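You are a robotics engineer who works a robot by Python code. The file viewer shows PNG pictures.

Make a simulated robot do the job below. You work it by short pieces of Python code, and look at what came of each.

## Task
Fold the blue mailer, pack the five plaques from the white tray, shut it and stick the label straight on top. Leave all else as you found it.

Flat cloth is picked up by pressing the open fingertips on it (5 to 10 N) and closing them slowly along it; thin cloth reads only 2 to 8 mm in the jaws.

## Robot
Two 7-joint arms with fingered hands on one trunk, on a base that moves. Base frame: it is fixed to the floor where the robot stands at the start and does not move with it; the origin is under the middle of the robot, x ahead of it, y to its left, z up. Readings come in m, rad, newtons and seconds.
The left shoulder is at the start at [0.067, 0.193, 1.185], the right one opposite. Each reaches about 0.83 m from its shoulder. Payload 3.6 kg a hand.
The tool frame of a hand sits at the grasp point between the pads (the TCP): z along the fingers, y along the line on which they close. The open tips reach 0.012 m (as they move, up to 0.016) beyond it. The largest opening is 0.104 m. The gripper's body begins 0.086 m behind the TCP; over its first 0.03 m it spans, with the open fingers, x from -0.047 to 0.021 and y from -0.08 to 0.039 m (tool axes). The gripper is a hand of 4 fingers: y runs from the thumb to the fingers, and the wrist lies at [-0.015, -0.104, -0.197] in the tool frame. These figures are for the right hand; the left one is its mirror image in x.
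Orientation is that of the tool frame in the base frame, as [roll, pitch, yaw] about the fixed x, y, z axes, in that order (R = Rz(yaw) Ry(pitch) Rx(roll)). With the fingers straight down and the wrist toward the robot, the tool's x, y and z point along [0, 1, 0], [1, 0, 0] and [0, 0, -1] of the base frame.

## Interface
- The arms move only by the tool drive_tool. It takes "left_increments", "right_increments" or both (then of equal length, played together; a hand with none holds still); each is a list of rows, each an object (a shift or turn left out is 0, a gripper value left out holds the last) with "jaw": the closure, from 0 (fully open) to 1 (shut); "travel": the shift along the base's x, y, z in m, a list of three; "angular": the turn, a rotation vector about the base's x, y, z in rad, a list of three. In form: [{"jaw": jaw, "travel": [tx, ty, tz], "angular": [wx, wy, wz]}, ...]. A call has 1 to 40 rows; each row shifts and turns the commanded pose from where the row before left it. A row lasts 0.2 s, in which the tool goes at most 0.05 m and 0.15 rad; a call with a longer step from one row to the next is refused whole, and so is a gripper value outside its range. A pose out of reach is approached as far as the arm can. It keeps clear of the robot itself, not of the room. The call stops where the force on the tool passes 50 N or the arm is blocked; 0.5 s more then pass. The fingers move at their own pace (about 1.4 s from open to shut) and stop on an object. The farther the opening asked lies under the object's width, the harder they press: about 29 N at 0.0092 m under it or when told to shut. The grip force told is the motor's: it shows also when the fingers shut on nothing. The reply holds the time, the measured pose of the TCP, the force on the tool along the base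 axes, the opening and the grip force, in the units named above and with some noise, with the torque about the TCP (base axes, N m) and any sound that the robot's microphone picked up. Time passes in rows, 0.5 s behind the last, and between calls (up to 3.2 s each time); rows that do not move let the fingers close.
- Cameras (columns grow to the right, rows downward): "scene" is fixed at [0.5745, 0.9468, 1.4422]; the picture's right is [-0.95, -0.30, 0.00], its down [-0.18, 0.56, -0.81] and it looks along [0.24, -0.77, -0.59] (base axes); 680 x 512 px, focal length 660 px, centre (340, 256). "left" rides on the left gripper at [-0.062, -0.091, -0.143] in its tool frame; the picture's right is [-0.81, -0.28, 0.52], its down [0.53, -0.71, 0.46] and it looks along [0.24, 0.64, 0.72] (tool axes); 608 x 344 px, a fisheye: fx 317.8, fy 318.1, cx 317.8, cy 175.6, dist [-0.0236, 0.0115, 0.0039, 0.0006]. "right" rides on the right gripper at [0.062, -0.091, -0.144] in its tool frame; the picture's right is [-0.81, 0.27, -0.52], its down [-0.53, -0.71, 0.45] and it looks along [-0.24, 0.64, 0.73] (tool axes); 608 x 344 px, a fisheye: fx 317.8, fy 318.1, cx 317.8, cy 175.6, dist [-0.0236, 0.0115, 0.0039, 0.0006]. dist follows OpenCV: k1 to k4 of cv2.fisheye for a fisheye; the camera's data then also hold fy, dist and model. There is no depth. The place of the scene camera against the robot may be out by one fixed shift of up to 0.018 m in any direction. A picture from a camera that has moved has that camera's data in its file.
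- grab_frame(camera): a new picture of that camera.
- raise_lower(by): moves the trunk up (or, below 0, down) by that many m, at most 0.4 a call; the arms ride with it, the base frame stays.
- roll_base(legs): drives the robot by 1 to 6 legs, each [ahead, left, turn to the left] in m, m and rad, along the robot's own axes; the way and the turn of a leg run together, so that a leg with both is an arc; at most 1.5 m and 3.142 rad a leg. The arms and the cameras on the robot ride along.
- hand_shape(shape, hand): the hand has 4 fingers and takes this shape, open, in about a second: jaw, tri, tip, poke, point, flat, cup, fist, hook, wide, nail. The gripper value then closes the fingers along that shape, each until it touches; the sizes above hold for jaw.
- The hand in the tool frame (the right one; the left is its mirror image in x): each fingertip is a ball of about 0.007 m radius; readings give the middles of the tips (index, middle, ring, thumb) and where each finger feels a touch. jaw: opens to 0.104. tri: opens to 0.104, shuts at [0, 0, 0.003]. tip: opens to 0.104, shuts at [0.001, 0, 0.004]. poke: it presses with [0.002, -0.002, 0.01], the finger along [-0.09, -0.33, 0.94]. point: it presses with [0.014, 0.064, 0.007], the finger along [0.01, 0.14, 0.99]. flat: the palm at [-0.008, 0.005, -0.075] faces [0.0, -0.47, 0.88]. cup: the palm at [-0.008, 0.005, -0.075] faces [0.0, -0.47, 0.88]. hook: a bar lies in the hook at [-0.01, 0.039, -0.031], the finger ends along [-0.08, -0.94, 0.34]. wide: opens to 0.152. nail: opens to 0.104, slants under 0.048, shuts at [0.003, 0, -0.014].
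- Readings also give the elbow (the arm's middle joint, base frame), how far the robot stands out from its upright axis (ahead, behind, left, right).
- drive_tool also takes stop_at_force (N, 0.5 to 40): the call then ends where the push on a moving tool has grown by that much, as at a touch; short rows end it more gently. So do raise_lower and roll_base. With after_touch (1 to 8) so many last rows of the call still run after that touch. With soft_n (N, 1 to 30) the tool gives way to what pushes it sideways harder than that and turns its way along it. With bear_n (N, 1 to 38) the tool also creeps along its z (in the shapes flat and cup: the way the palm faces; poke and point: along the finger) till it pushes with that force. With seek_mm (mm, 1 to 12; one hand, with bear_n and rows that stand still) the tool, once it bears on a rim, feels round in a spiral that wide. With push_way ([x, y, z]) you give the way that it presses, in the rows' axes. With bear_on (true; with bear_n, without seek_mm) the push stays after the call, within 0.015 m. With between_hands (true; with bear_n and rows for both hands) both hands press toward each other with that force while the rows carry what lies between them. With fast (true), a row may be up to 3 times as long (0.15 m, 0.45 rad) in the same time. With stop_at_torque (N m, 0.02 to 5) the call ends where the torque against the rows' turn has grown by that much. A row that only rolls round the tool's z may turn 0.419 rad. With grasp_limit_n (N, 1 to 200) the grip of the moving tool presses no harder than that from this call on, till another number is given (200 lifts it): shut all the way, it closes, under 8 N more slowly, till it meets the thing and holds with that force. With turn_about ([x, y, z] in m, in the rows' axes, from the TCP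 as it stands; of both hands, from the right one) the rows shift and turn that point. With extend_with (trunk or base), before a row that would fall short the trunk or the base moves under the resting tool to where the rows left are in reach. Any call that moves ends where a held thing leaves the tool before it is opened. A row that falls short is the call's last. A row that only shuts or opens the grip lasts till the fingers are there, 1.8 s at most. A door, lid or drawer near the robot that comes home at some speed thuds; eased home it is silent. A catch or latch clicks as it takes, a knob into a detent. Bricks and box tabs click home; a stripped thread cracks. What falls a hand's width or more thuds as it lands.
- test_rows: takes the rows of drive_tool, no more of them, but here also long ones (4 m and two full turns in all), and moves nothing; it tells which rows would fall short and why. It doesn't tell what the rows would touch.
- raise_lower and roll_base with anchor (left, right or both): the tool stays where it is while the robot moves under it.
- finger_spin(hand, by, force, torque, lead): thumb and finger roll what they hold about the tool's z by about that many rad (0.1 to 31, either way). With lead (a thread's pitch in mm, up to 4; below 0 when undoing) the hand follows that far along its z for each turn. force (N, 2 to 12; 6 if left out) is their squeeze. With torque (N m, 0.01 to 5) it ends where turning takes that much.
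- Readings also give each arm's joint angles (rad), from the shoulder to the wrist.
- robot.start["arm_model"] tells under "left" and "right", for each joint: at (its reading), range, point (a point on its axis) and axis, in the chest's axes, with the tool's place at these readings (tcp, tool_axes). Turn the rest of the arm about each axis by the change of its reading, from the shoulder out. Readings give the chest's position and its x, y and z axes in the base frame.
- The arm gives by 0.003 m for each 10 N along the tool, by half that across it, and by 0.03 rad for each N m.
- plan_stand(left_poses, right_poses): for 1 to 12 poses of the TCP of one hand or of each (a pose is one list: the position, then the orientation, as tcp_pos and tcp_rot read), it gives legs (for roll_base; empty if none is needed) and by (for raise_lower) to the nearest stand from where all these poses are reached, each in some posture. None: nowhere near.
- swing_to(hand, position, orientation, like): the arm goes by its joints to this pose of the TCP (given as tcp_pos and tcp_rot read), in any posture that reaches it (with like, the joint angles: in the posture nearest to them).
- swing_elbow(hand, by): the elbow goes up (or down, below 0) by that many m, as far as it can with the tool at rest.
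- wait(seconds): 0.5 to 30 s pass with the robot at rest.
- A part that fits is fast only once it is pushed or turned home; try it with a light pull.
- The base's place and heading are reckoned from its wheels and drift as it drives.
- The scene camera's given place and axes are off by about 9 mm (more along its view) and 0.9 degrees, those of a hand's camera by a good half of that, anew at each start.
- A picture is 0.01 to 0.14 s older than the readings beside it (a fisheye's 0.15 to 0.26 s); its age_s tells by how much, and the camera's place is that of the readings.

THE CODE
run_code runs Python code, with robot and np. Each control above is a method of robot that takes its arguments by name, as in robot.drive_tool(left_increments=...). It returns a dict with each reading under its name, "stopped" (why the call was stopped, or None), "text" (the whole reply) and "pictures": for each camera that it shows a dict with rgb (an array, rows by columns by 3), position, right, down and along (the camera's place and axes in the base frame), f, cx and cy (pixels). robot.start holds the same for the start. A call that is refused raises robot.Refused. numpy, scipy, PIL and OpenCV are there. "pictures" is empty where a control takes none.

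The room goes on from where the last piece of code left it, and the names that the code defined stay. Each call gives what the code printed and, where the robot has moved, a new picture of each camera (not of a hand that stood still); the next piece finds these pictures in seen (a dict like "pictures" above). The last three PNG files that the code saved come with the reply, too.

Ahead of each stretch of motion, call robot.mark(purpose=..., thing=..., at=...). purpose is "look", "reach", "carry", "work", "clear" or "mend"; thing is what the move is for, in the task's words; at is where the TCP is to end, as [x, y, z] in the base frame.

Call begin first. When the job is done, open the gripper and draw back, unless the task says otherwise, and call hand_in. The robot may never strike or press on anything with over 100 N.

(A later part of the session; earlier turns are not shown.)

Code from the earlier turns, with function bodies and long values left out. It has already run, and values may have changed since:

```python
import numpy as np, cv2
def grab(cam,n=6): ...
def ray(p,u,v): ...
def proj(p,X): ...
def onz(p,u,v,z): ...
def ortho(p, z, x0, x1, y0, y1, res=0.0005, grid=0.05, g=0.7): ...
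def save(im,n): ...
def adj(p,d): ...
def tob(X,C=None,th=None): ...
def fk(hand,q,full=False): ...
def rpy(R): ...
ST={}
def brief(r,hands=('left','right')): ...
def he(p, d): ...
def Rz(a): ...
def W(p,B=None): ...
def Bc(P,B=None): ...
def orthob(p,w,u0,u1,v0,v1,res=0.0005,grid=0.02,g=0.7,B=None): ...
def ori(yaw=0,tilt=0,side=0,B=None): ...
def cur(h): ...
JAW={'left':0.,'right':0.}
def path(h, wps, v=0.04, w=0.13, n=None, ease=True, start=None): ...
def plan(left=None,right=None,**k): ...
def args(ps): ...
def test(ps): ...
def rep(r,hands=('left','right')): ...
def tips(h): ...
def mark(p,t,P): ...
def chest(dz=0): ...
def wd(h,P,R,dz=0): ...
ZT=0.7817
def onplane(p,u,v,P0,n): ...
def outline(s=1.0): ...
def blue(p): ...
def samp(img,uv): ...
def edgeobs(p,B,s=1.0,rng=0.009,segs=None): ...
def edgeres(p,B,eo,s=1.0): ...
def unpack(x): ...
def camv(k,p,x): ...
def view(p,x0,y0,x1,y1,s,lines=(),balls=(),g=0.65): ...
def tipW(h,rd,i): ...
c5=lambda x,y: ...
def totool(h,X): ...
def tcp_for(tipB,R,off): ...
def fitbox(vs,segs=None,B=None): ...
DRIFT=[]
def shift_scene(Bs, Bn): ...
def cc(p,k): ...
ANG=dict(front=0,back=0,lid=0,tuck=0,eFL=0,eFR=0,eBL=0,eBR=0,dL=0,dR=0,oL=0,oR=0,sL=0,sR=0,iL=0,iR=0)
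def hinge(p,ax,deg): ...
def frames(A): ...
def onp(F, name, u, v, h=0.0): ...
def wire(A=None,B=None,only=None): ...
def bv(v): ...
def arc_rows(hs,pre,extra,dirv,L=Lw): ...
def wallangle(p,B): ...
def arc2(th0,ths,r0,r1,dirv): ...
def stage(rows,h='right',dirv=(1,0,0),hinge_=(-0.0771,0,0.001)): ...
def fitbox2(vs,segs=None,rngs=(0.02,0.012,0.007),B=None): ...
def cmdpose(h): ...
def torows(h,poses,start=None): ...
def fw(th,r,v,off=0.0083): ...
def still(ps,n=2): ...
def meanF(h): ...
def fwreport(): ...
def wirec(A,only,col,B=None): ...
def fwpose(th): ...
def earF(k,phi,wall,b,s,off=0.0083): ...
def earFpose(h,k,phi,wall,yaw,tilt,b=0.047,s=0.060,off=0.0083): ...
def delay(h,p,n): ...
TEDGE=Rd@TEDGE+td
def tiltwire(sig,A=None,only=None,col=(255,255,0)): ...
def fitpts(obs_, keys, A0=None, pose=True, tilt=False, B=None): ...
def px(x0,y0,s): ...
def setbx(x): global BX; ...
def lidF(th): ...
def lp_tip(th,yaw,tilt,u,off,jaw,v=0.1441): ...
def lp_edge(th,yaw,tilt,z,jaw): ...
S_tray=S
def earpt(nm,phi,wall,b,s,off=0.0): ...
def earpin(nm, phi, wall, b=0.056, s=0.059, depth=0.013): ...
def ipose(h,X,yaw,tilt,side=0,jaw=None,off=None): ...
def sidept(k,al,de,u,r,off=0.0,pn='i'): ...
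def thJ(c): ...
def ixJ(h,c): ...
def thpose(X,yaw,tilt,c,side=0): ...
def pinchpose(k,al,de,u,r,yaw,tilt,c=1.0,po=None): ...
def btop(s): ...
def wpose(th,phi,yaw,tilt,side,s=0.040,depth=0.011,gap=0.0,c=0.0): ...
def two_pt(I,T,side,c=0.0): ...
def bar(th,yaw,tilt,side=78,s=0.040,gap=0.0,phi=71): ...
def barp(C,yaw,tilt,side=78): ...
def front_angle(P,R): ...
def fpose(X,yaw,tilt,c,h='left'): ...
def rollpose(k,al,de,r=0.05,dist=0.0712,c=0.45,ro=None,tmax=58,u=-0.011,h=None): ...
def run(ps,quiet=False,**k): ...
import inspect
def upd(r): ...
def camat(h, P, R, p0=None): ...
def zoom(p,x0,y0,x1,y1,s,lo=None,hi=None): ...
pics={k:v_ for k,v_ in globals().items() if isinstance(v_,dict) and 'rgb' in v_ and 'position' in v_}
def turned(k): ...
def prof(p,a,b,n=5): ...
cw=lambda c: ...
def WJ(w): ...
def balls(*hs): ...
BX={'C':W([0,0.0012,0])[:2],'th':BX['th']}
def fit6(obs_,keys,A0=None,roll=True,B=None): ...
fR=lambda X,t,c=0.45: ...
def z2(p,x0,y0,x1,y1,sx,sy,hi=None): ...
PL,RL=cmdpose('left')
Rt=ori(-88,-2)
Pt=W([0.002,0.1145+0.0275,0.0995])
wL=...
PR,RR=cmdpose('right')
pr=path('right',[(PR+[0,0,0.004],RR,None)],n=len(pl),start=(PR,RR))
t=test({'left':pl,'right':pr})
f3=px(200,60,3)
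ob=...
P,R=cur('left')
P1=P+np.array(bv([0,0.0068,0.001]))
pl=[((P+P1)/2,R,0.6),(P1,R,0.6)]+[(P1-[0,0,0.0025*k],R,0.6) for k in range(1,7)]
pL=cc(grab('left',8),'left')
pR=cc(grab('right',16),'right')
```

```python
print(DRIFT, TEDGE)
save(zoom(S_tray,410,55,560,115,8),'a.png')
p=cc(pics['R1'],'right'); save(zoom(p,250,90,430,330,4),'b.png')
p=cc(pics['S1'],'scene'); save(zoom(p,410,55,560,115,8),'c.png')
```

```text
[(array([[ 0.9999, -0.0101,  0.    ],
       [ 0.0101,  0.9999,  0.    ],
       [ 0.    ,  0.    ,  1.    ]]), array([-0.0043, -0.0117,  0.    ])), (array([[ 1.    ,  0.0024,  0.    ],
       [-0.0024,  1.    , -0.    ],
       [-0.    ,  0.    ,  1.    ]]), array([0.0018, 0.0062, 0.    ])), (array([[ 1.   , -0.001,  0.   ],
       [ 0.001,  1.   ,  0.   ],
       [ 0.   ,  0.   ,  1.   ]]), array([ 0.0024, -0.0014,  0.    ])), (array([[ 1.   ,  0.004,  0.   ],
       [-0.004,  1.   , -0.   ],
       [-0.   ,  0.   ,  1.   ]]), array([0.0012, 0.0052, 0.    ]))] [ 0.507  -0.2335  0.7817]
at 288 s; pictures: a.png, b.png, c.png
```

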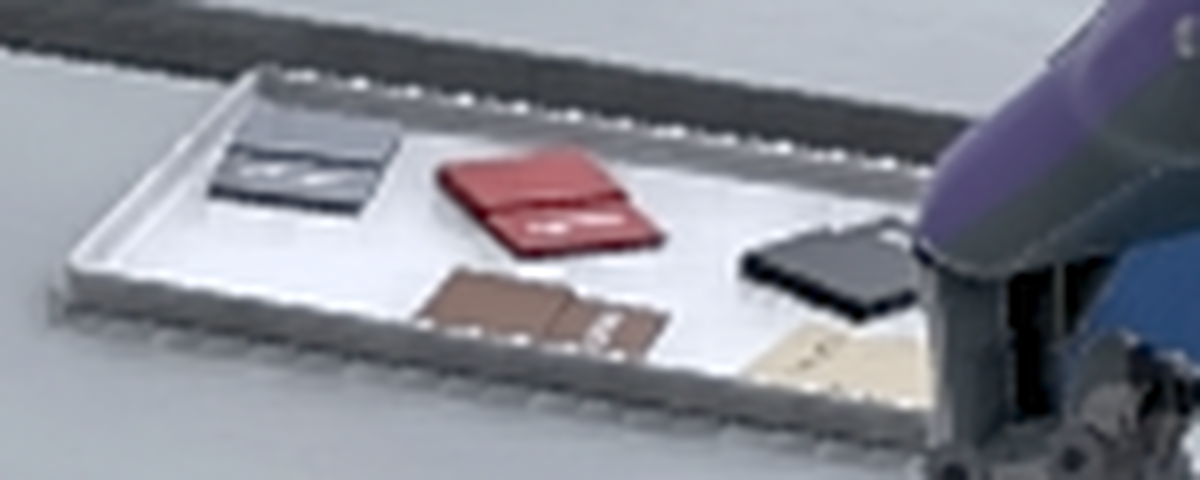

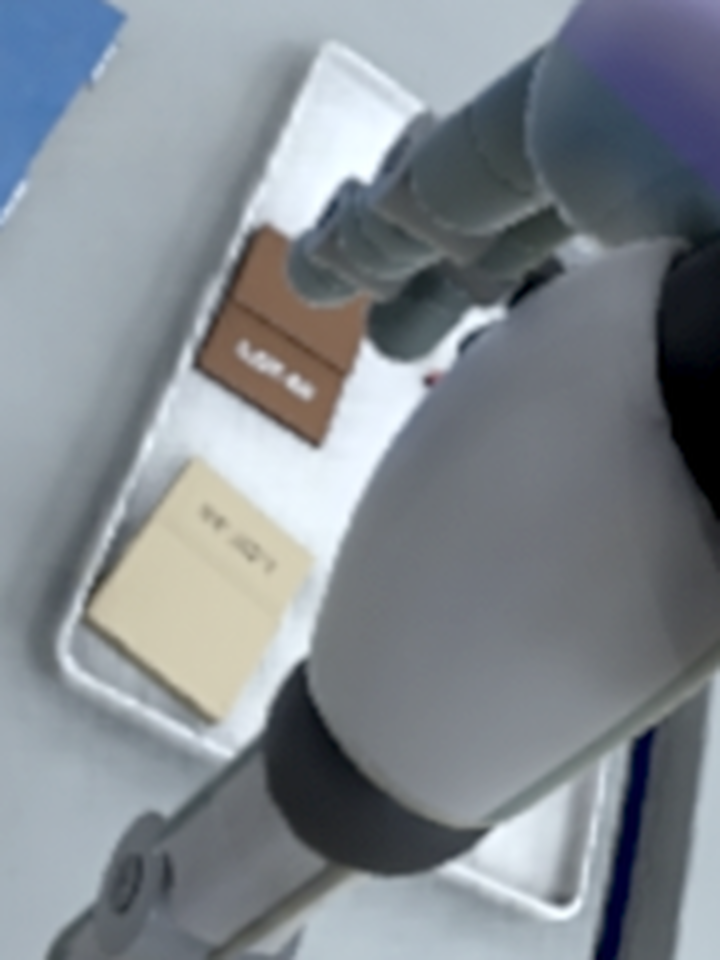

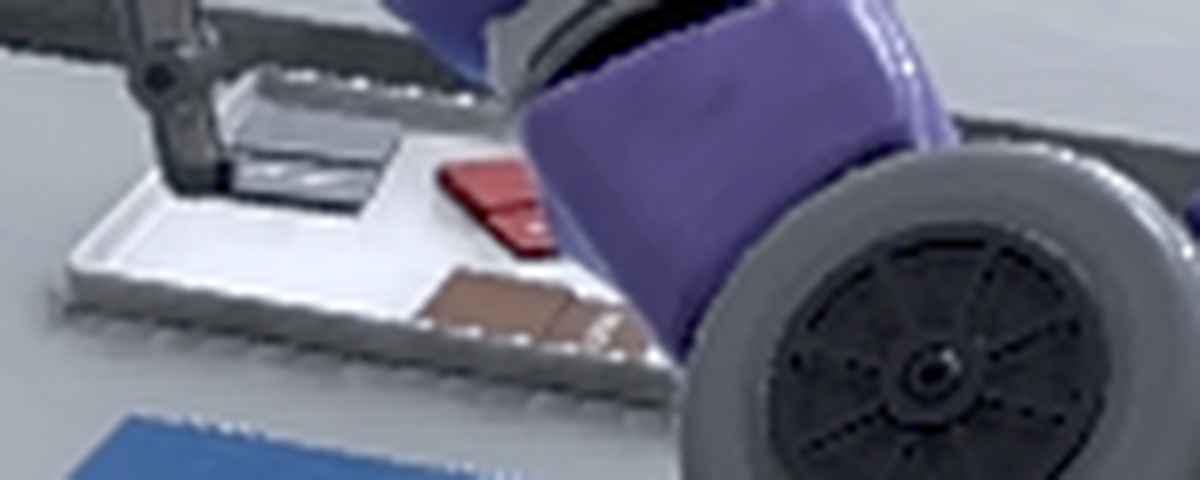

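```python
Sp=cc(pics['S1'],'scene'); f8=px(410,55,8)
def pts(p,f,L_,z): return np.array([onz(p,*f(*q_),ZT+z)[:2] for q_ in L_])
print('rim S',pts(Sp,f8,[(68,265),(265,68)],0.018).round(3))
for nm,L_ in dict(grey=[(250,108),(402,128),(360,200),(208,183)],red=[(438,165),(578,147),(664,233),(520,250)],brown=[(457,268),(668,312)],black=[(742,255),(860,303),(890,220)],tan=[(808,325)]).items():
    print(nm,pts(Sp,f8,L_,0.007).round(3).tolist())
Rp_=cc(pics['R1'],'right'); f4=px(250,90,4)
print('rim R',pts(Rp_,f4,[(328,40),(58,665),(575,920)],0.018).round(3))
for nm,L_ in dict(brown=[(266,226),(198,362),(320,442)],tan=[(192,458),(88,615),(215,718),(315,558)]).items():
    print(nm,pts(Rp_,f4,L_,0.007).round(3).tolist())
save(ortho(Rp_,ZT+0.007,0.48,0.9,-0.9,-0.55,res=0.0005),'a.png')
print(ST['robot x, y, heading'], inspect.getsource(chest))
```

```text
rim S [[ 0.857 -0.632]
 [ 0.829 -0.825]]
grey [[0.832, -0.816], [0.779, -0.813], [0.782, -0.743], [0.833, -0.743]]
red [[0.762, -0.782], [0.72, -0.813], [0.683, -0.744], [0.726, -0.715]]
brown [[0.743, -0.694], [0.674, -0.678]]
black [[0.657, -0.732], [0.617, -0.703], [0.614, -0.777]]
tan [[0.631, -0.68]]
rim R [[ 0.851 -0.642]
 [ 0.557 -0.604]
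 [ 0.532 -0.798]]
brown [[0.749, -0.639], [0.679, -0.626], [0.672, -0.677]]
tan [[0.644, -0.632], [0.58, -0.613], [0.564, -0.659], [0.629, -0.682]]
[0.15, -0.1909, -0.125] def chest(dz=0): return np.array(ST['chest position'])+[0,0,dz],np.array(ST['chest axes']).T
at 288 s; pictures: a.png
```

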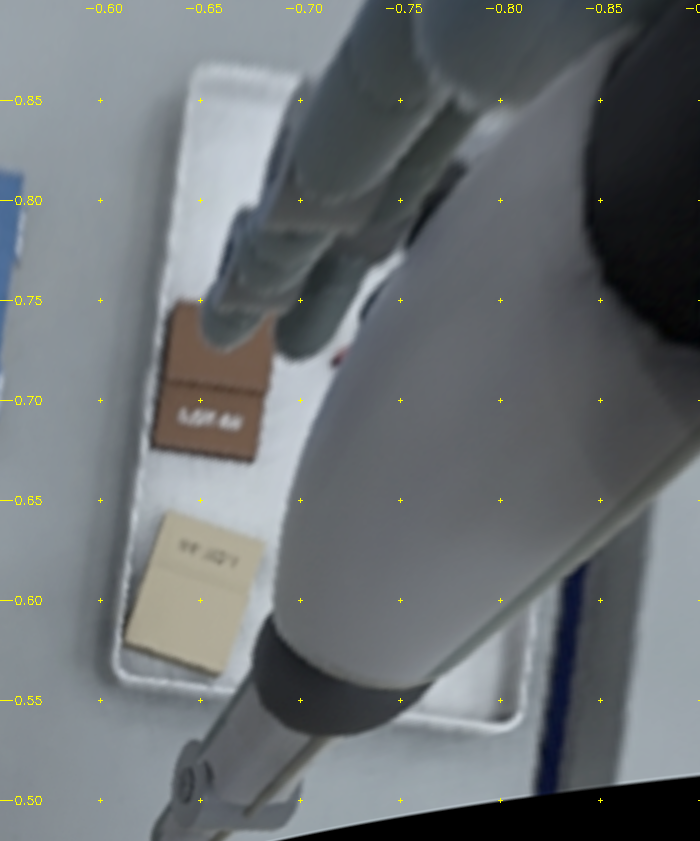

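```python
Xd=np.array([1.08,0.17,0.85]); out=[]
for k,p in pics.items():
    if p['rgb'].shape[0]!=344 or k in('q','p'): continue
    if (Xd-p['position'])@p['along']<=0.05: continue
    c=proj(p,Xd)
    if 20<c[0]<588 and 15<c[1]<330: print(k,c.round(),np.linalg.norm(Xd-p['position']).round(2),end=' | ')
def crop(k,hw=50,s=5):
    p=pics[k]; c=proj(p,Xd); x0=int(np.clip(c[0]-hw,0,608-2*hw)); y0=int(np.clip(c[1]-hw,0,344-2*hw))
    im=view(p,x0,y0,x0+2*hw,y0+2*hw,s//1,g=0.7); cv2.putText(im,'%s %d %d'%(k,x0,y0),(5,20),0,0.6,(255,255,0),2); return im
save(np.vstack([np.hstack([crop(k,s=4) for k in row]) for row in (['L0','L16','L24'],['R21','R24','R22'])]),'a.png')
```

```text
L0 [252.  81.] 0.66 | Lc [255.  84.] 0.66 | L1 [149. 264.] 0.64 | R2 [286. 168.] 0.95 | Rr [286. 167.] 0.95 | L14 [ 59. 248.] 0.38 | L16 [ 53. 137.] 0.58 | R21 [361.  21.] 0.91 | L22 [ 73. 255.] 0.48 | R22 [488. 160.] 0.89 | L23 [ 72. 255.] 0.48 | L24 [ 48. 212.] 0.5 | R24 [551. 130.] 0.88 | L26 [ 48. 212.] 0.5 | R26 [528. 143.] 0.89 | Lx [ 57. 213.] 0.51 | L27 [ 58. 211.] 0.51 | pR [477. 272.] 0.84 |
at 288 s; pictures: a.png
```

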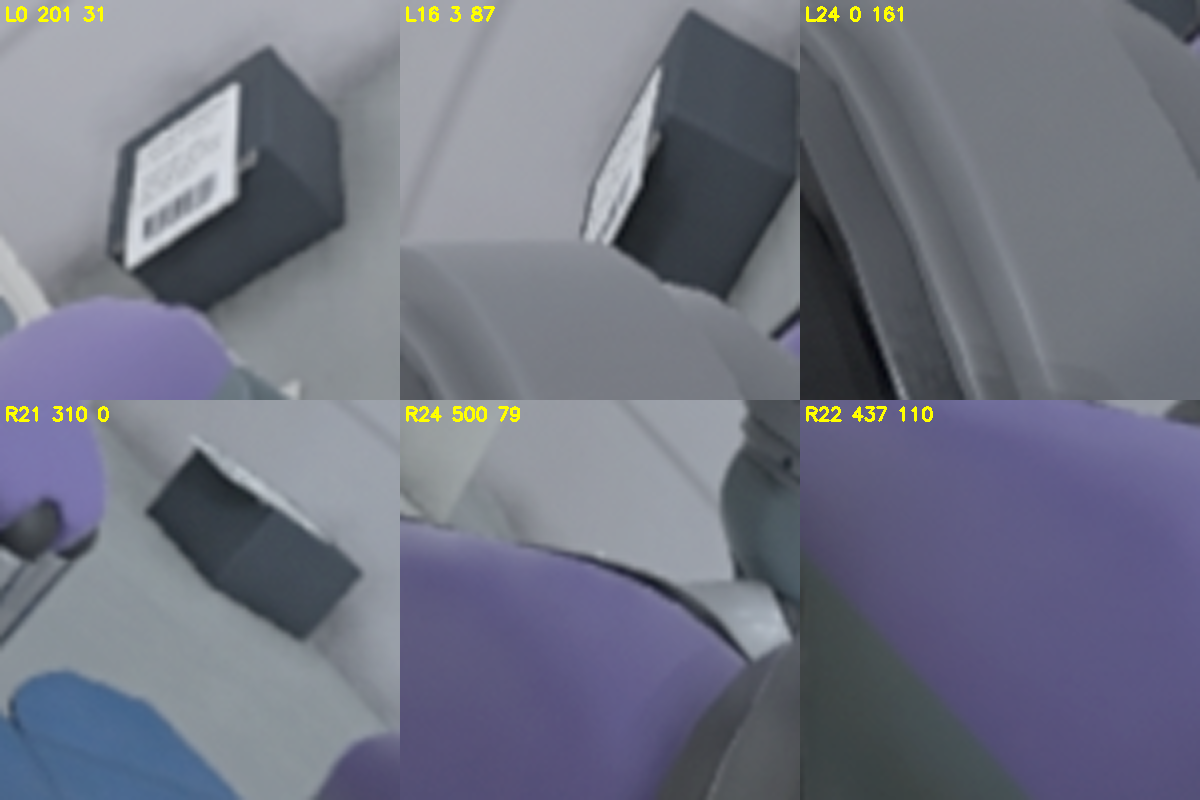

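```python
setbx([-0.002,0.005,-1.5]); ANG.update(oR=90,sR=90,iR=90,eFR=90,eBR=90,oL=90,eFL=90,eBL=90,front=84.3,back=84.3)
HB=np.radians(-7.2); O0=np.array([0.15,-0.191])
def bench(a,l): return O0+Rz(HB)[:2,:2]@[a,l]
PL,RL=cur('left'); PR,RR=cur('right'); print(Bc(PL),Bc(PR))
gL=(W([0.008,0.118,0.058]),ori(-90,0)); gR=(W([0.008,-0.118,0.058]),ori(90,0))
wL=[(PL+[0,0,0.006],RL,0.6),(W([0.007,0.121,0.096]),gL[1],0.6),(W([0.008,0.118,0.075]),gL[1],0.65),gL+(0.8,)]
wR=WJ([(PR+[0,0,0.007],RR,0.6),(W([0.007,-0.121,0.096]),gR[1],0.6),(W([0.008,-0.118,0.075]),gR[1],0.65),gR+(0.8,)])
ps=plan(left=wL,right=wR,v=0.012)
ps['left']+=[gL+(1.0,)]*3; ps['right']+=[gR+(1.0,)]*3
mark('reach','blue mailer',gR[0])
r=run(ps,grasp_limit_n=12)
```

```text
{'C': array([ 0.5656, -0.2076]), 'th': np.float64(-0.28808390027392383)} -16.505991631363536
[0.0034 0.1434 0.0927] [ 0.0107 -0.1415  0.0946]
t 291.3 stopped: None
  left box [0.0063 0.1177 0.0579] F [-0.2 -2.8  2.7] M [-0.03 -0.04  0.  ] w 0.0038 gf 12.0
    tips [[-0.0, 0.1092, 0.0529], [0.0165, 0.1087, 0.0544], [0.0347, 0.1081, 0.0569], [0.0062, 0.1287, 0.0547]]
  right box [ 0.0065 -0.1187  0.0573] F [-0.4  4.1 -0.1] M [0.04 0.   0.06] w 0.0029 gf 11.8
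    tips [[0.0002, -0.1092, 0.0523], [0.0174, -0.1092, 0.052], [0.0341, -0.1078, 0.0571], [0.0066, -0.1287, 0.0544]]
  * left_mean force [-0.46, -3.58, 1.59]
  * left_touch [[-0.006, 0.0045, 0.0056], [0.0114, 0.0038, 0.0042], [0.0285, 0.0027, 0.0002], [-0.0002, -0.0062, 0.003]]
  * right_mean force [1.25, 3.97, -0.05]
  * right_touch [[0.006, 0.0049, 0.005], [-0.0121, 0.0063, 0.005], [-0.028, 0.0051, -0.0001], [0.0003, -0.0051, 0.0035]]
  * left joints allow a turn about the tool's z of [2.443, -2.269]
  * right joints allow a turn about the tool's z of [1.745, -3.142]
at 291 s; pictures: scene, right, left
```

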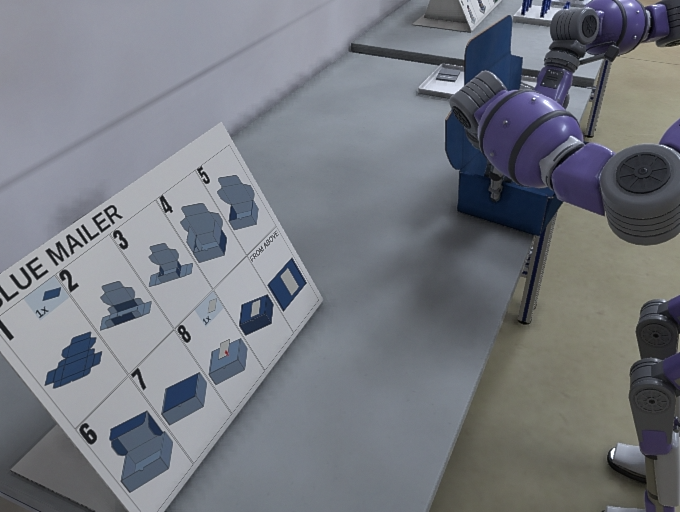

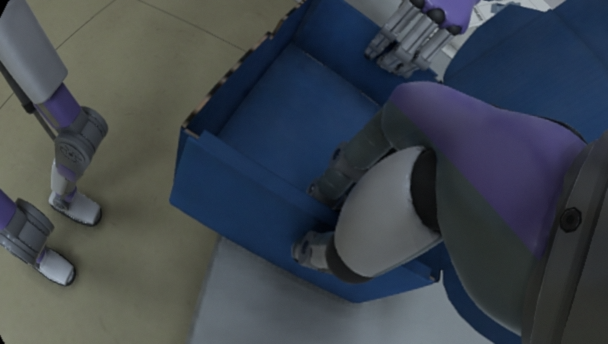

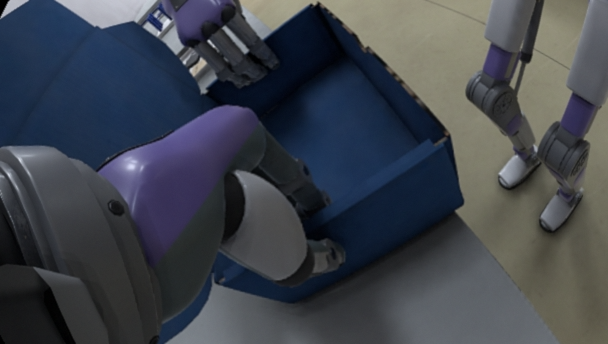

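```python
B0=BX; BT={'C':bench(0.472,-0.13),'th':HB}
PL,RL=cur('left'); PR,RR=cur('right')
def carried(k,dz):
    Bk={'C':B0['C']+(BT['C']-B0['C'])*k,'th':B0['th']+(BT['th']-B0['th'])*k}; D=Rz(Bk['th']-B0['th'])
    return (W(Bc(PL,B0)+[0,-0.0003,dz],Bk),D@RL,1.0),(W(Bc(PR,B0)+[0,0.0003,dz],Bk),D@RR,1.0)
ks_=[(0,0.004),(0.04,0.009),(0.15,0.011),(0.31,0.012),(0.5,0.012),(0.69,0.012),(0.85,0.011),(0.96,0.008),(1,0.003),(1,0.0)]
ps={'left':[carried(*k)[0] for k in ks_],'right':[carried(*k)[1] for k in ks_]}
t=test(ps)
if 'every row' in t:
    mark('carry','blue mailer',ps['right'][-1][0])
    r=run(still(ps,1),quiet=True); BX=BT; rep(r)
```

```text
{'left': 10, 'right': 10} every row is in reach
left fingertips at the last pose, as now bent (base frame): [[0.616, -0.271, 0.835], [0.633, -0.273, 0.836], [0.65, -0.275, 0.839], [0.625, -0.252, 0.837]]
right fingertips at the last pose, as now bent (base frame): [[0.59, -0.487, 0.833], [0.607, -0.488, 0.833], [0.624, -0.489, 0.838], [0.594, -0.507, 0.836]]
t 293.6 stopped: None
  left box [0.0074 0.1184 0.0579] F [ 1.  -3.9 -0.4] M [-0.02 -0.02 -0.02] w 0.0038 gf 12.4
    tips [[-0.0001, 0.1091, 0.0533], [0.0176, 0.1093, 0.0543], [0.0344, 0.1095, 0.0576], [0.0073, 0.1293, 0.0547]]
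  right box [ 0.0077 -0.1167  0.0592] F [ 0.   4.5 -0.8] M [0.06 0.01 0.12] w 0.0027 gf 11.8
    tips [[0.0006, -0.1076, 0.054], [0.0187, -0.1071, 0.054], [0.0354, -0.1059, 0.0591], [0.0078, -0.1266, 0.0562]]
  * left_touch [[-0.0072, 0.0039, 0.0051], [0.0109, 0.0044, 0.0041], [0.0272, 0.0034, -0.0001], [-0.0005, -0.0058, 0.0034]]
  * right_touch [[0.0063, 0.0048, 0.0053], [-0.0122, 0.006, 0.0044], [-0.0275, 0.0053, -0.0002], [0.0004, -0.0045, 0.0034]]
  * left joints allow a turn about the tool's z of [2.443, -2.443]
  * right joints allow a turn about the tool's z of [2.618, -2.094]
at 294 s; pictures: scene, right, left
```

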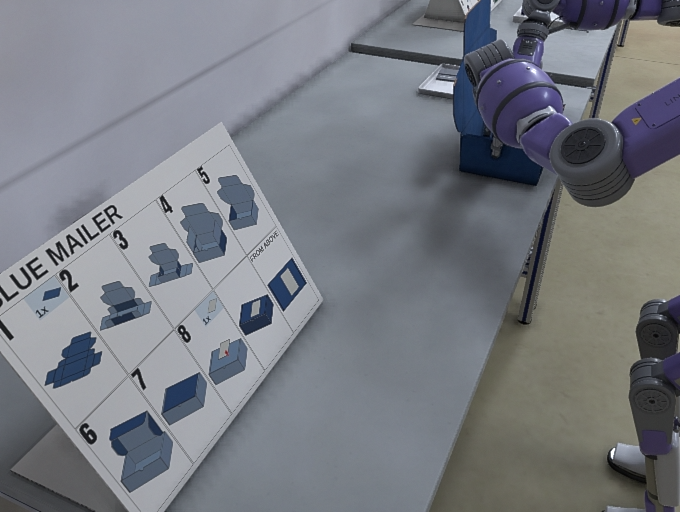

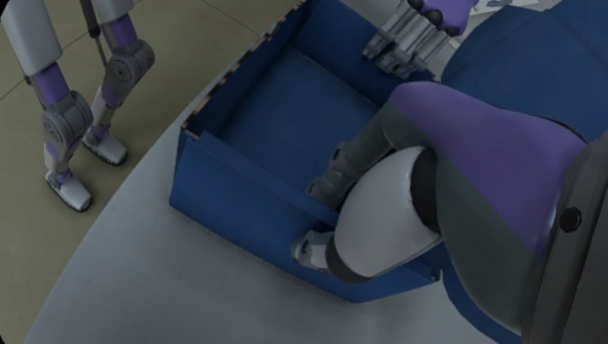

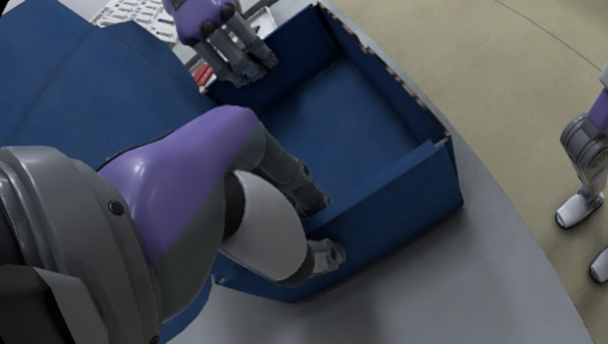

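```python
PL,RL=cur('left'); PR,RR=cur('right')
DR=np.r_[Rz(HB)[:2,:2]@[0.07,-0.2],0]
PLp=W([-0.03,0.215,0.14])-DR; PRp=np.r_[bench(0.505,-0.50),ZT+0.135]-DR
print(Bc(PLp),Bc(PRp))
wL=[(PL+[0,0,0.02],RL,0.7),(W([0.004,0.125,0.105]),ori(-88,0),0.7),(W([-0.04,0.25,0.13]),ori(-80,0),0.7),(PLp,ori(-70,0),0.7)]
wR=WJ([(PR+[0,0,0.02],RR,0.7),(W([0.0,-0.125,0.107]),ori(78,0),0.65),(W([-0.025,-0.155,0.128]),ori(35,0),0.5),(PRp,ori(-20,0),0.35)])
JAW['left']=0.7; JAW['right']=cw(0.7)
ps=plan(left=wL,right=wR,v=0.03,w=0.14); JAW['left']=1.0; JAW['right']=1.0
ps['left']=[(PL-[0,0,0.0005],RL,0.85),(PL,RL,0.7)]+ps['left']; ps['right']=[(PR-[0,0,0.0015],RR,cw(0.85)),(PR,RR,cw(0.7))]+ps['right']
for a,b in zip(ps['left'],ps['right']): print(Bc(a[0]).round(3),round(wd('left',*a[:2]),3),Bc(b[0]).round(3),round(wd('right',*b[:2]),3))
t=test(ps)
```

```text
[-0.1    0.415  0.14 ] [-0.037 -0.17   0.135]
[0.007 0.118 0.057] 0.461 [ 0.008 -0.117  0.058] 0.478
[0.007 0.118 0.058] 0.461 [ 0.008 -0.117  0.059] 0.478
[0.007 0.118 0.07 ] 0.458 [ 0.008 -0.117  0.074] 0.473
[0.006 0.121 0.096] 0.446 [ 0.005 -0.12   0.097] 0.456
[0.002 0.13  0.109] 0.434 [-0.001 -0.126  0.109] 0.437
[-0.004  0.147  0.116] 0.421 [-0.006 -0.132  0.115] 0.42
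[-0.012  0.169  0.121] 0.407 [-0.011 -0.138  0.119] 0.403
[-0.021  0.195  0.125] 0.393 [-0.016 -0.144  0.123] 0.387
[-0.03   0.222  0.127] 0.381 [-0.021 -0.15   0.125] 0.371
[-0.039  0.247  0.13 ] 0.37 [-0.024 -0.154  0.127] 0.357
[-0.047  0.269  0.132] 0.362 [-0.027 -0.157  0.129] 0.342
[-0.055  0.291  0.134] 0.356 [-0.029 -0.16   0.131] 0.329
[-0.063  0.314  0.136] 0.351 [-0.031 -0.163  0.132] 0.317
[-0.071  0.336  0.137] 0.348 [-0.033 -0.165  0.133] 0.306
[-0.079  0.359  0.139] 0.346 [-0.035 -0.167  0.134] 0.298
[-0.088  0.381  0.139] 0.347 [-0.036 -0.169  0.135] 0.291
[-0.096  0.404  0.14 ] 0.349 [-0.037 -0.17   0.135] 0.287
[-0.1    0.415  0.14 ] 0.35 [-0.037 -0.17   0.135] 0.286
{'left': 18, 'right': 18} every row is in reach
left fingertips at the last pose, as now bent (base frame): [[0.549, 0.034, 0.917], [0.567, 0.038, 0.918], [0.582, 0.041, 0.922], [0.552, 0.055, 0.919]]
right fingertips at the last pose, as now bent (base frame): [[0.555, -0.541, 0.909], [0.548, -0.558, 0.909], [0.541, -0.573, 0.914], [0.535, -0.539, 0.911]]
at 294 s; pictures: scene
```

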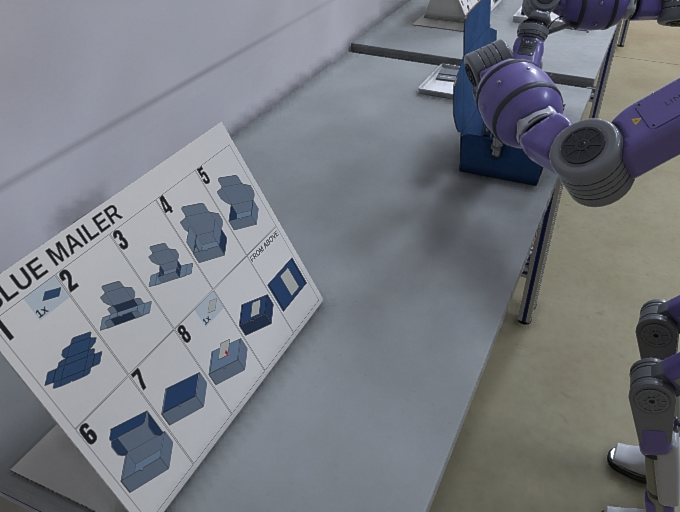

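```python
mark('clear','blue mailer',PRp)
r=run(ps,quiet=True); print(r['stopped'])
pS0=cc(grab('scene',10),'scene'); pR0=cc(grab('right',6),'right')
save(view(pS0,400,0,620,220,4,lines=wire()),'a.png')
mark('reach','plaques',PRp+DR)
r=upd(robot.roll_base(legs=[[0.07,-0.2,0.0]])); rep(r); print(r['robot x, y, heading'])
pR=cc(grab('right',16),'right'); pL=cc(grab('left',8),'left')
save(view(pR,0,0,608,344,2,lines=wire(only=['base','oR','back']),g=0.8),'b.png')
save(view(pL,0,0,608,344,2,lines=wire(only=['base','oL','front','oR']),g=0.6),'c.png')
```

```text
None
t 300.3 stopped: None
  left box [-0.0324  0.2144  0.1405] F [-0.4  0.5  0.4] M [-0.01  0.04  0.03] w 0.0289 gf 0.0
    tips [[-0.0311, 0.1903, 0.1367], [-0.0147, 0.1971, 0.1367], [0.0009, 0.2023, 0.1396], [-0.0405, 0.236, 0.1376]]
  right box [ 0.0311 -0.3689  0.1323] F [ 0.2 -0.2 -0.7] M [-0.01  0.01 -0.02] w 0.0692 gf 0.1
    tips [[0.0713, -0.3766, 0.128], [0.0662, -0.3922, 0.1275], [0.0602, -0.4095, 0.1318], [-0.0074, -0.3555, 0.1287]]
[0.1963, -0.3975, -0.13]
at 300 s; pictures: scene, right, left, a.png, b.png, c.png
```

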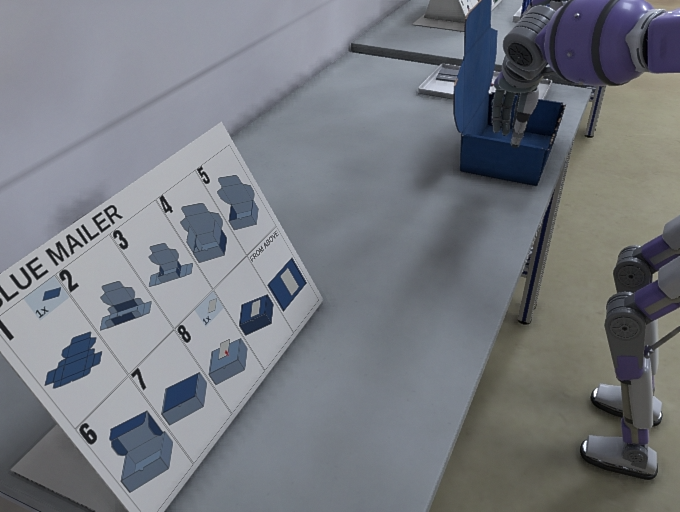

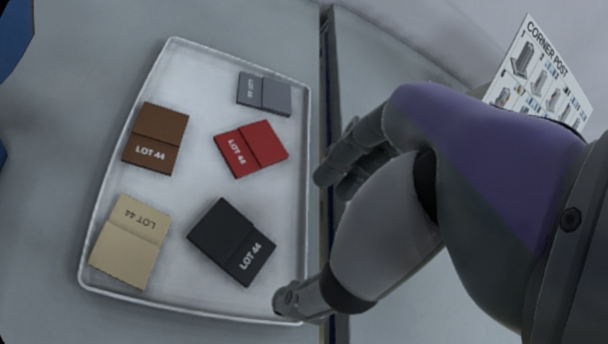

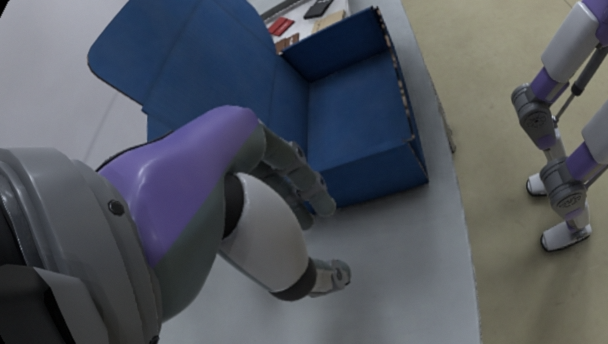

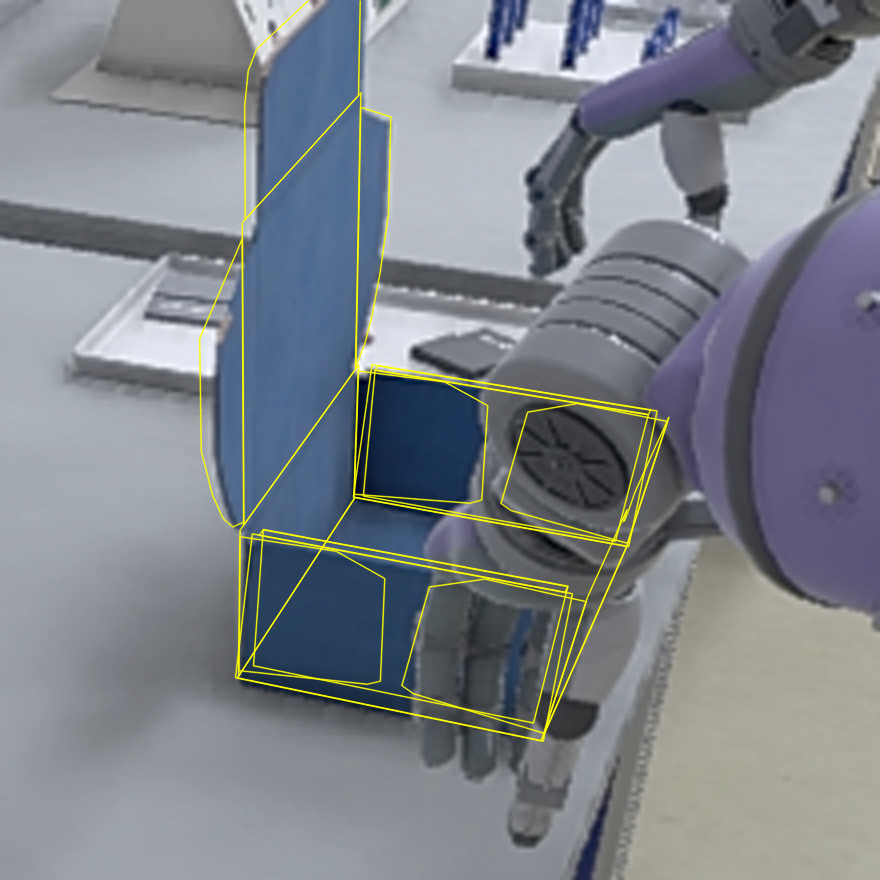

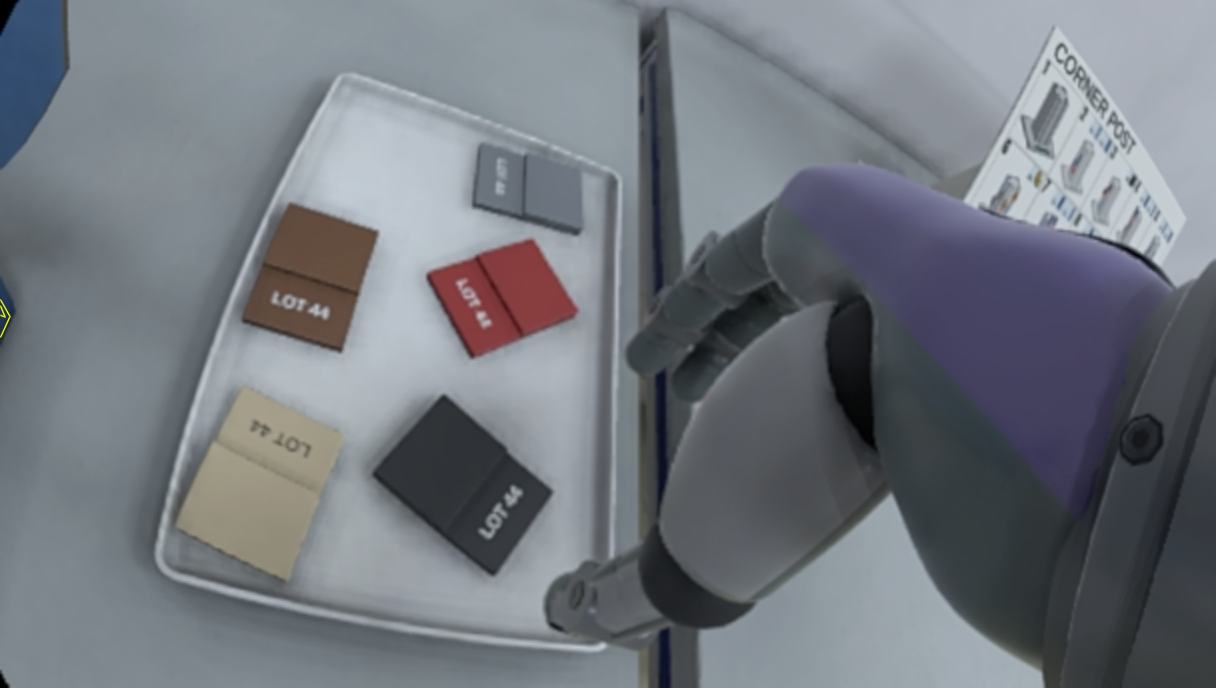

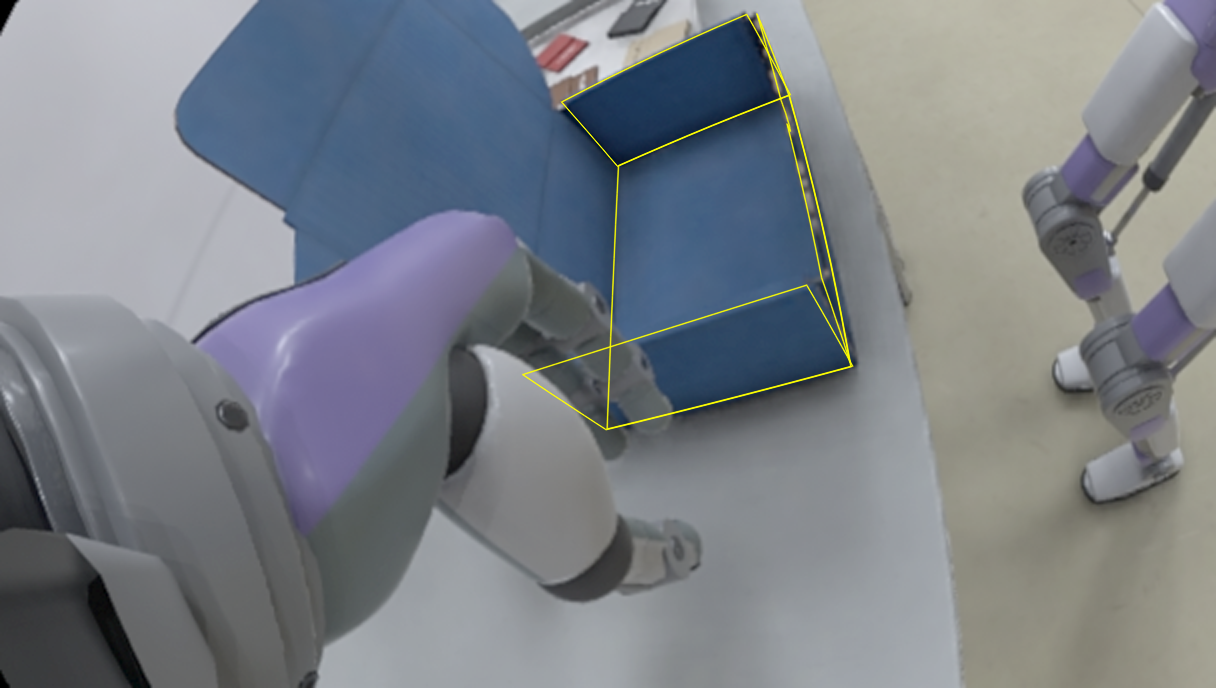

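```python
pT=cc(grab('right',30),'right'); pTL=cc(grab('left',16),'left')
save(view(pT,70,180,300,310,6,g=0.8),'a.png')
save(view(pT,105,25,320,190,6,g=0.8),'b.png')
save(zoom(pTL,255,0,355,60,12),'c.png')
```

```text
at 300 s; pictures: a.png, b.png, c.png
```

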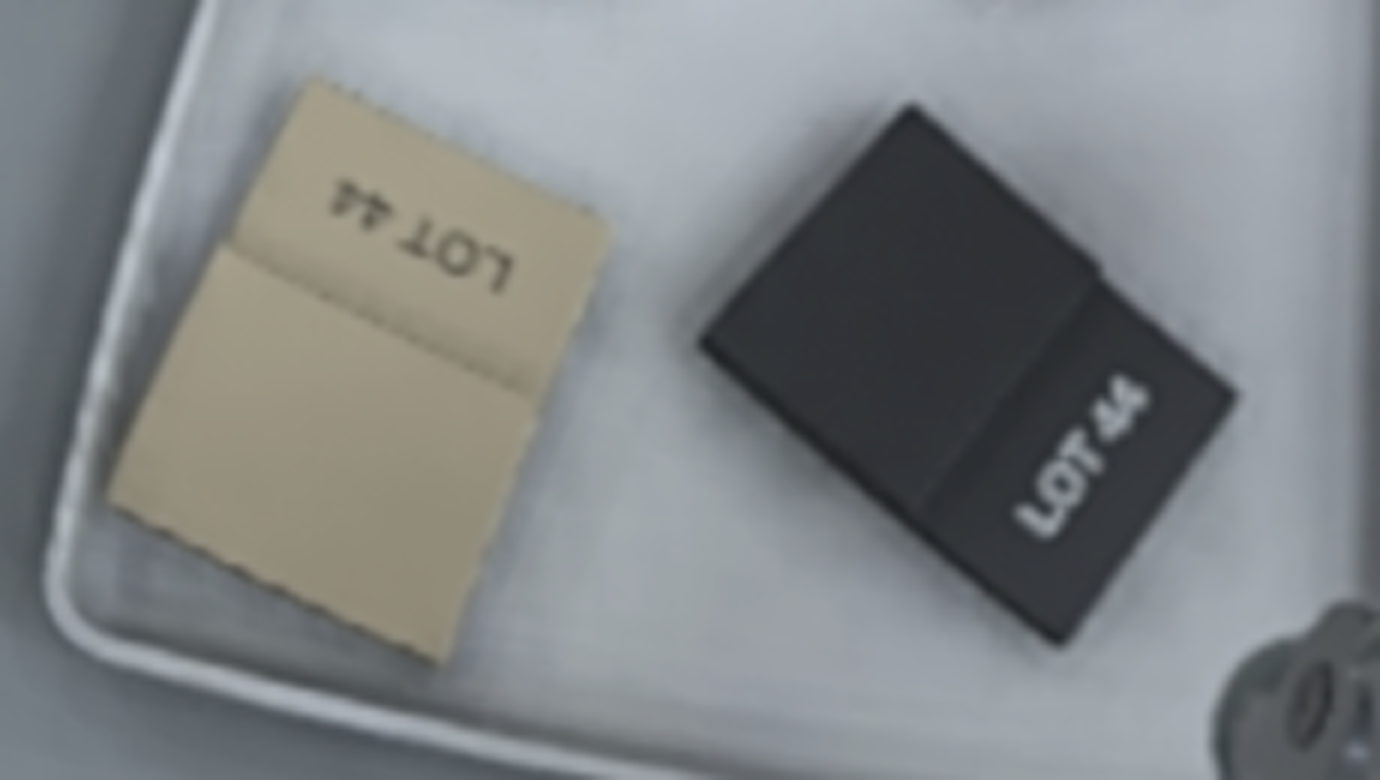

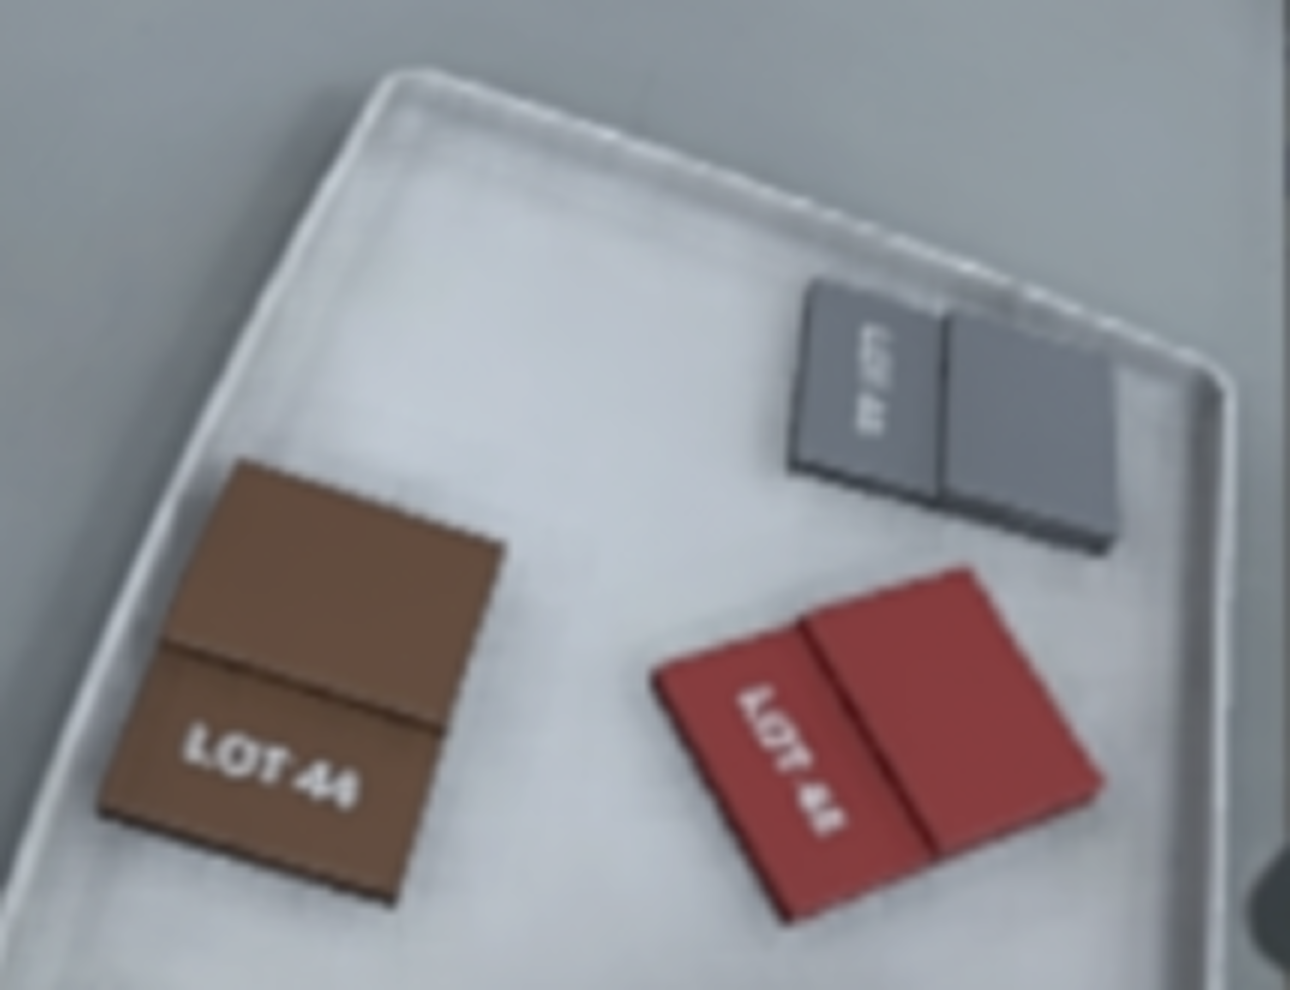

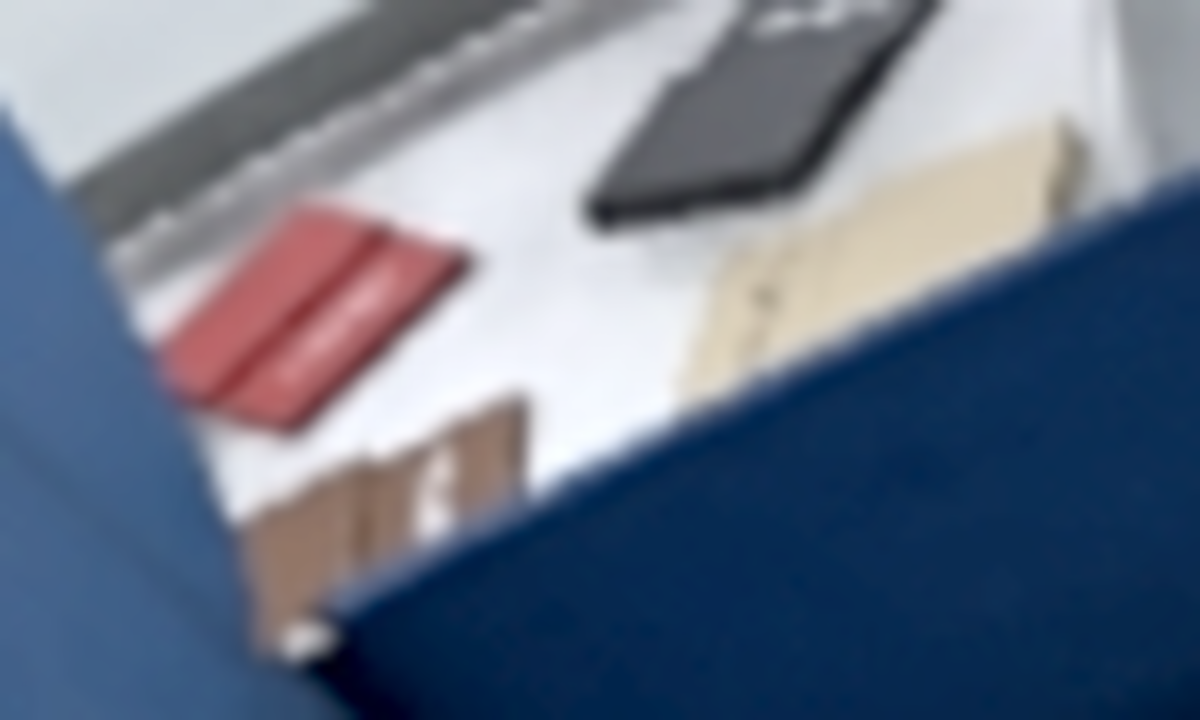

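```python
fa=px(70,180,6); fb=px(105,25,6); fc=px(255,0,12)
# corners: thick end first (two), then thin end (two), going round
CP=dict(tan=(fa,[(108,497),(445,657),(613,225),(313,76)]),black=(fa,[(702,338),(913,103),(1238,395),(1060,642)]),
        brown=(fb,[(239,458),(505,543),(395,893),(100,803)]),red=(fb,[(967,567),(1106,782),(790,918),(654,672)]),grey=(fb,[(1112,353),(1116,535),(794,460),(815,277)]))
for a_,b_ in [(fa(913,103),fc(588,203)),(fa(702,338),fc(790,175)),(fb(790,918),fc(468,252)),(fb(654,672),fc(288,422)),(fb(395,893),fc(523,392)),(fa(445,657),fc(1063,118)),(fb(1106,782),fc(307,200))]:
    o1,d1=ray(pT,*a_);o2,d2=ray(pTL,*b_); t_=np.linalg.lstsq(np.c_[d1,-d2],o2-o1,rcond=None)[0]; X1=o1+t_[0]*d1;X2=o2+t_[1]*d2
    print(((X1+X2)/2-[0,0,ZT]).round(4),np.linalg.norm(X1-X2).round(4))
ZF=ZT+0.001
PLQ={}
for nm,(f,c_) in CP.items():
    Q=np.array([onz(pT,*f(*q_),ZF+h_) for q_,h_ in zip(c_,(0.0063,0.0063,0.004,0.004))])[:,:2]
    ax=(Q[0]+Q[1]-Q[2]-Q[3])/2; wv=((Q[1]-Q[0])+(Q[2]-Q[3]))/2
    PLQ[nm]=dict(Q=Q,C=Q.mean(0),ang=np.arctan2(ax[1],ax[0]))
    print(nm,Q.mean(0).round(4),'L',np.linalg.norm(ax).round(4),'W',np.linalg.norm(wv).round(4),'thick end toward',np.degrees(PLQ[nm]['ang']).round(1),np.degrees(np.arctan2(wv[1],wv[0])).round(1))
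for h_ in (0.016,):
    print('rim',[onz(pT,*q_,ZT+h_)[:2].round(4).tolist() for q_ in [fa(62,500),fa(128,240),fa(198,10),fb(20,885),fb(160,530),fb(375,110),fa(130,660),fa(400,725),fb(450,78),fb(850,228),fb(1190,358),fb(1228,420),fb(1215,900)]])
save(ortho(pT,ZF+0.005,0.5,0.9,-0.86,-0.56,res=0.0004,g=0.8),'a.png')
```

```text
[ 0.653  -0.7283  0.0139] 0.0058
[ 0.6137 -0.6975  0.0119] 0.0041
[ 0.6789 -0.7436  0.0106] 0.0025
[ 0.72   -0.7175  0.0118] 0.0036
[ 0.6712 -0.6786  0.0103] 0.0041
[ 0.565  -0.6623  0.0129] 0.0042
[ 0.7133 -0.8015  0.0154] 0.004
tan [ 0.6088 -0.6487] L 0.0697 W 0.0515 thick end toward 161.5 -108.2
black [ 0.6171 -0.7417] L 0.0692 W 0.0525 thick end toward 52.4 -37.9
brown [ 0.7147 -0.6589] L 0.0706 W 0.0509 thick end toward -8.0 -97.7
red [ 0.7241 -0.7626] L 0.0713 W 0.0511 thick end toward -57.9 -148.3
grey [ 0.8097 -0.7792] L 0.0699 W 0.0535 thick end toward -89.9 177.7
rim [[0.5808, -0.6082], [0.6172, -0.613], [0.6524, -0.6173], [0.6618, -0.6205], [0.7282, -0.629], [0.8408, -0.6444], [0.5614, -0.6193], [0.5572, -0.6563], [0.8563, -0.6575], [0.842, -0.7488], [0.8332, -0.8303], [0.8171, -0.8384], [0.6948, -0.8224]]
at 300 s; pictures: a.png
```

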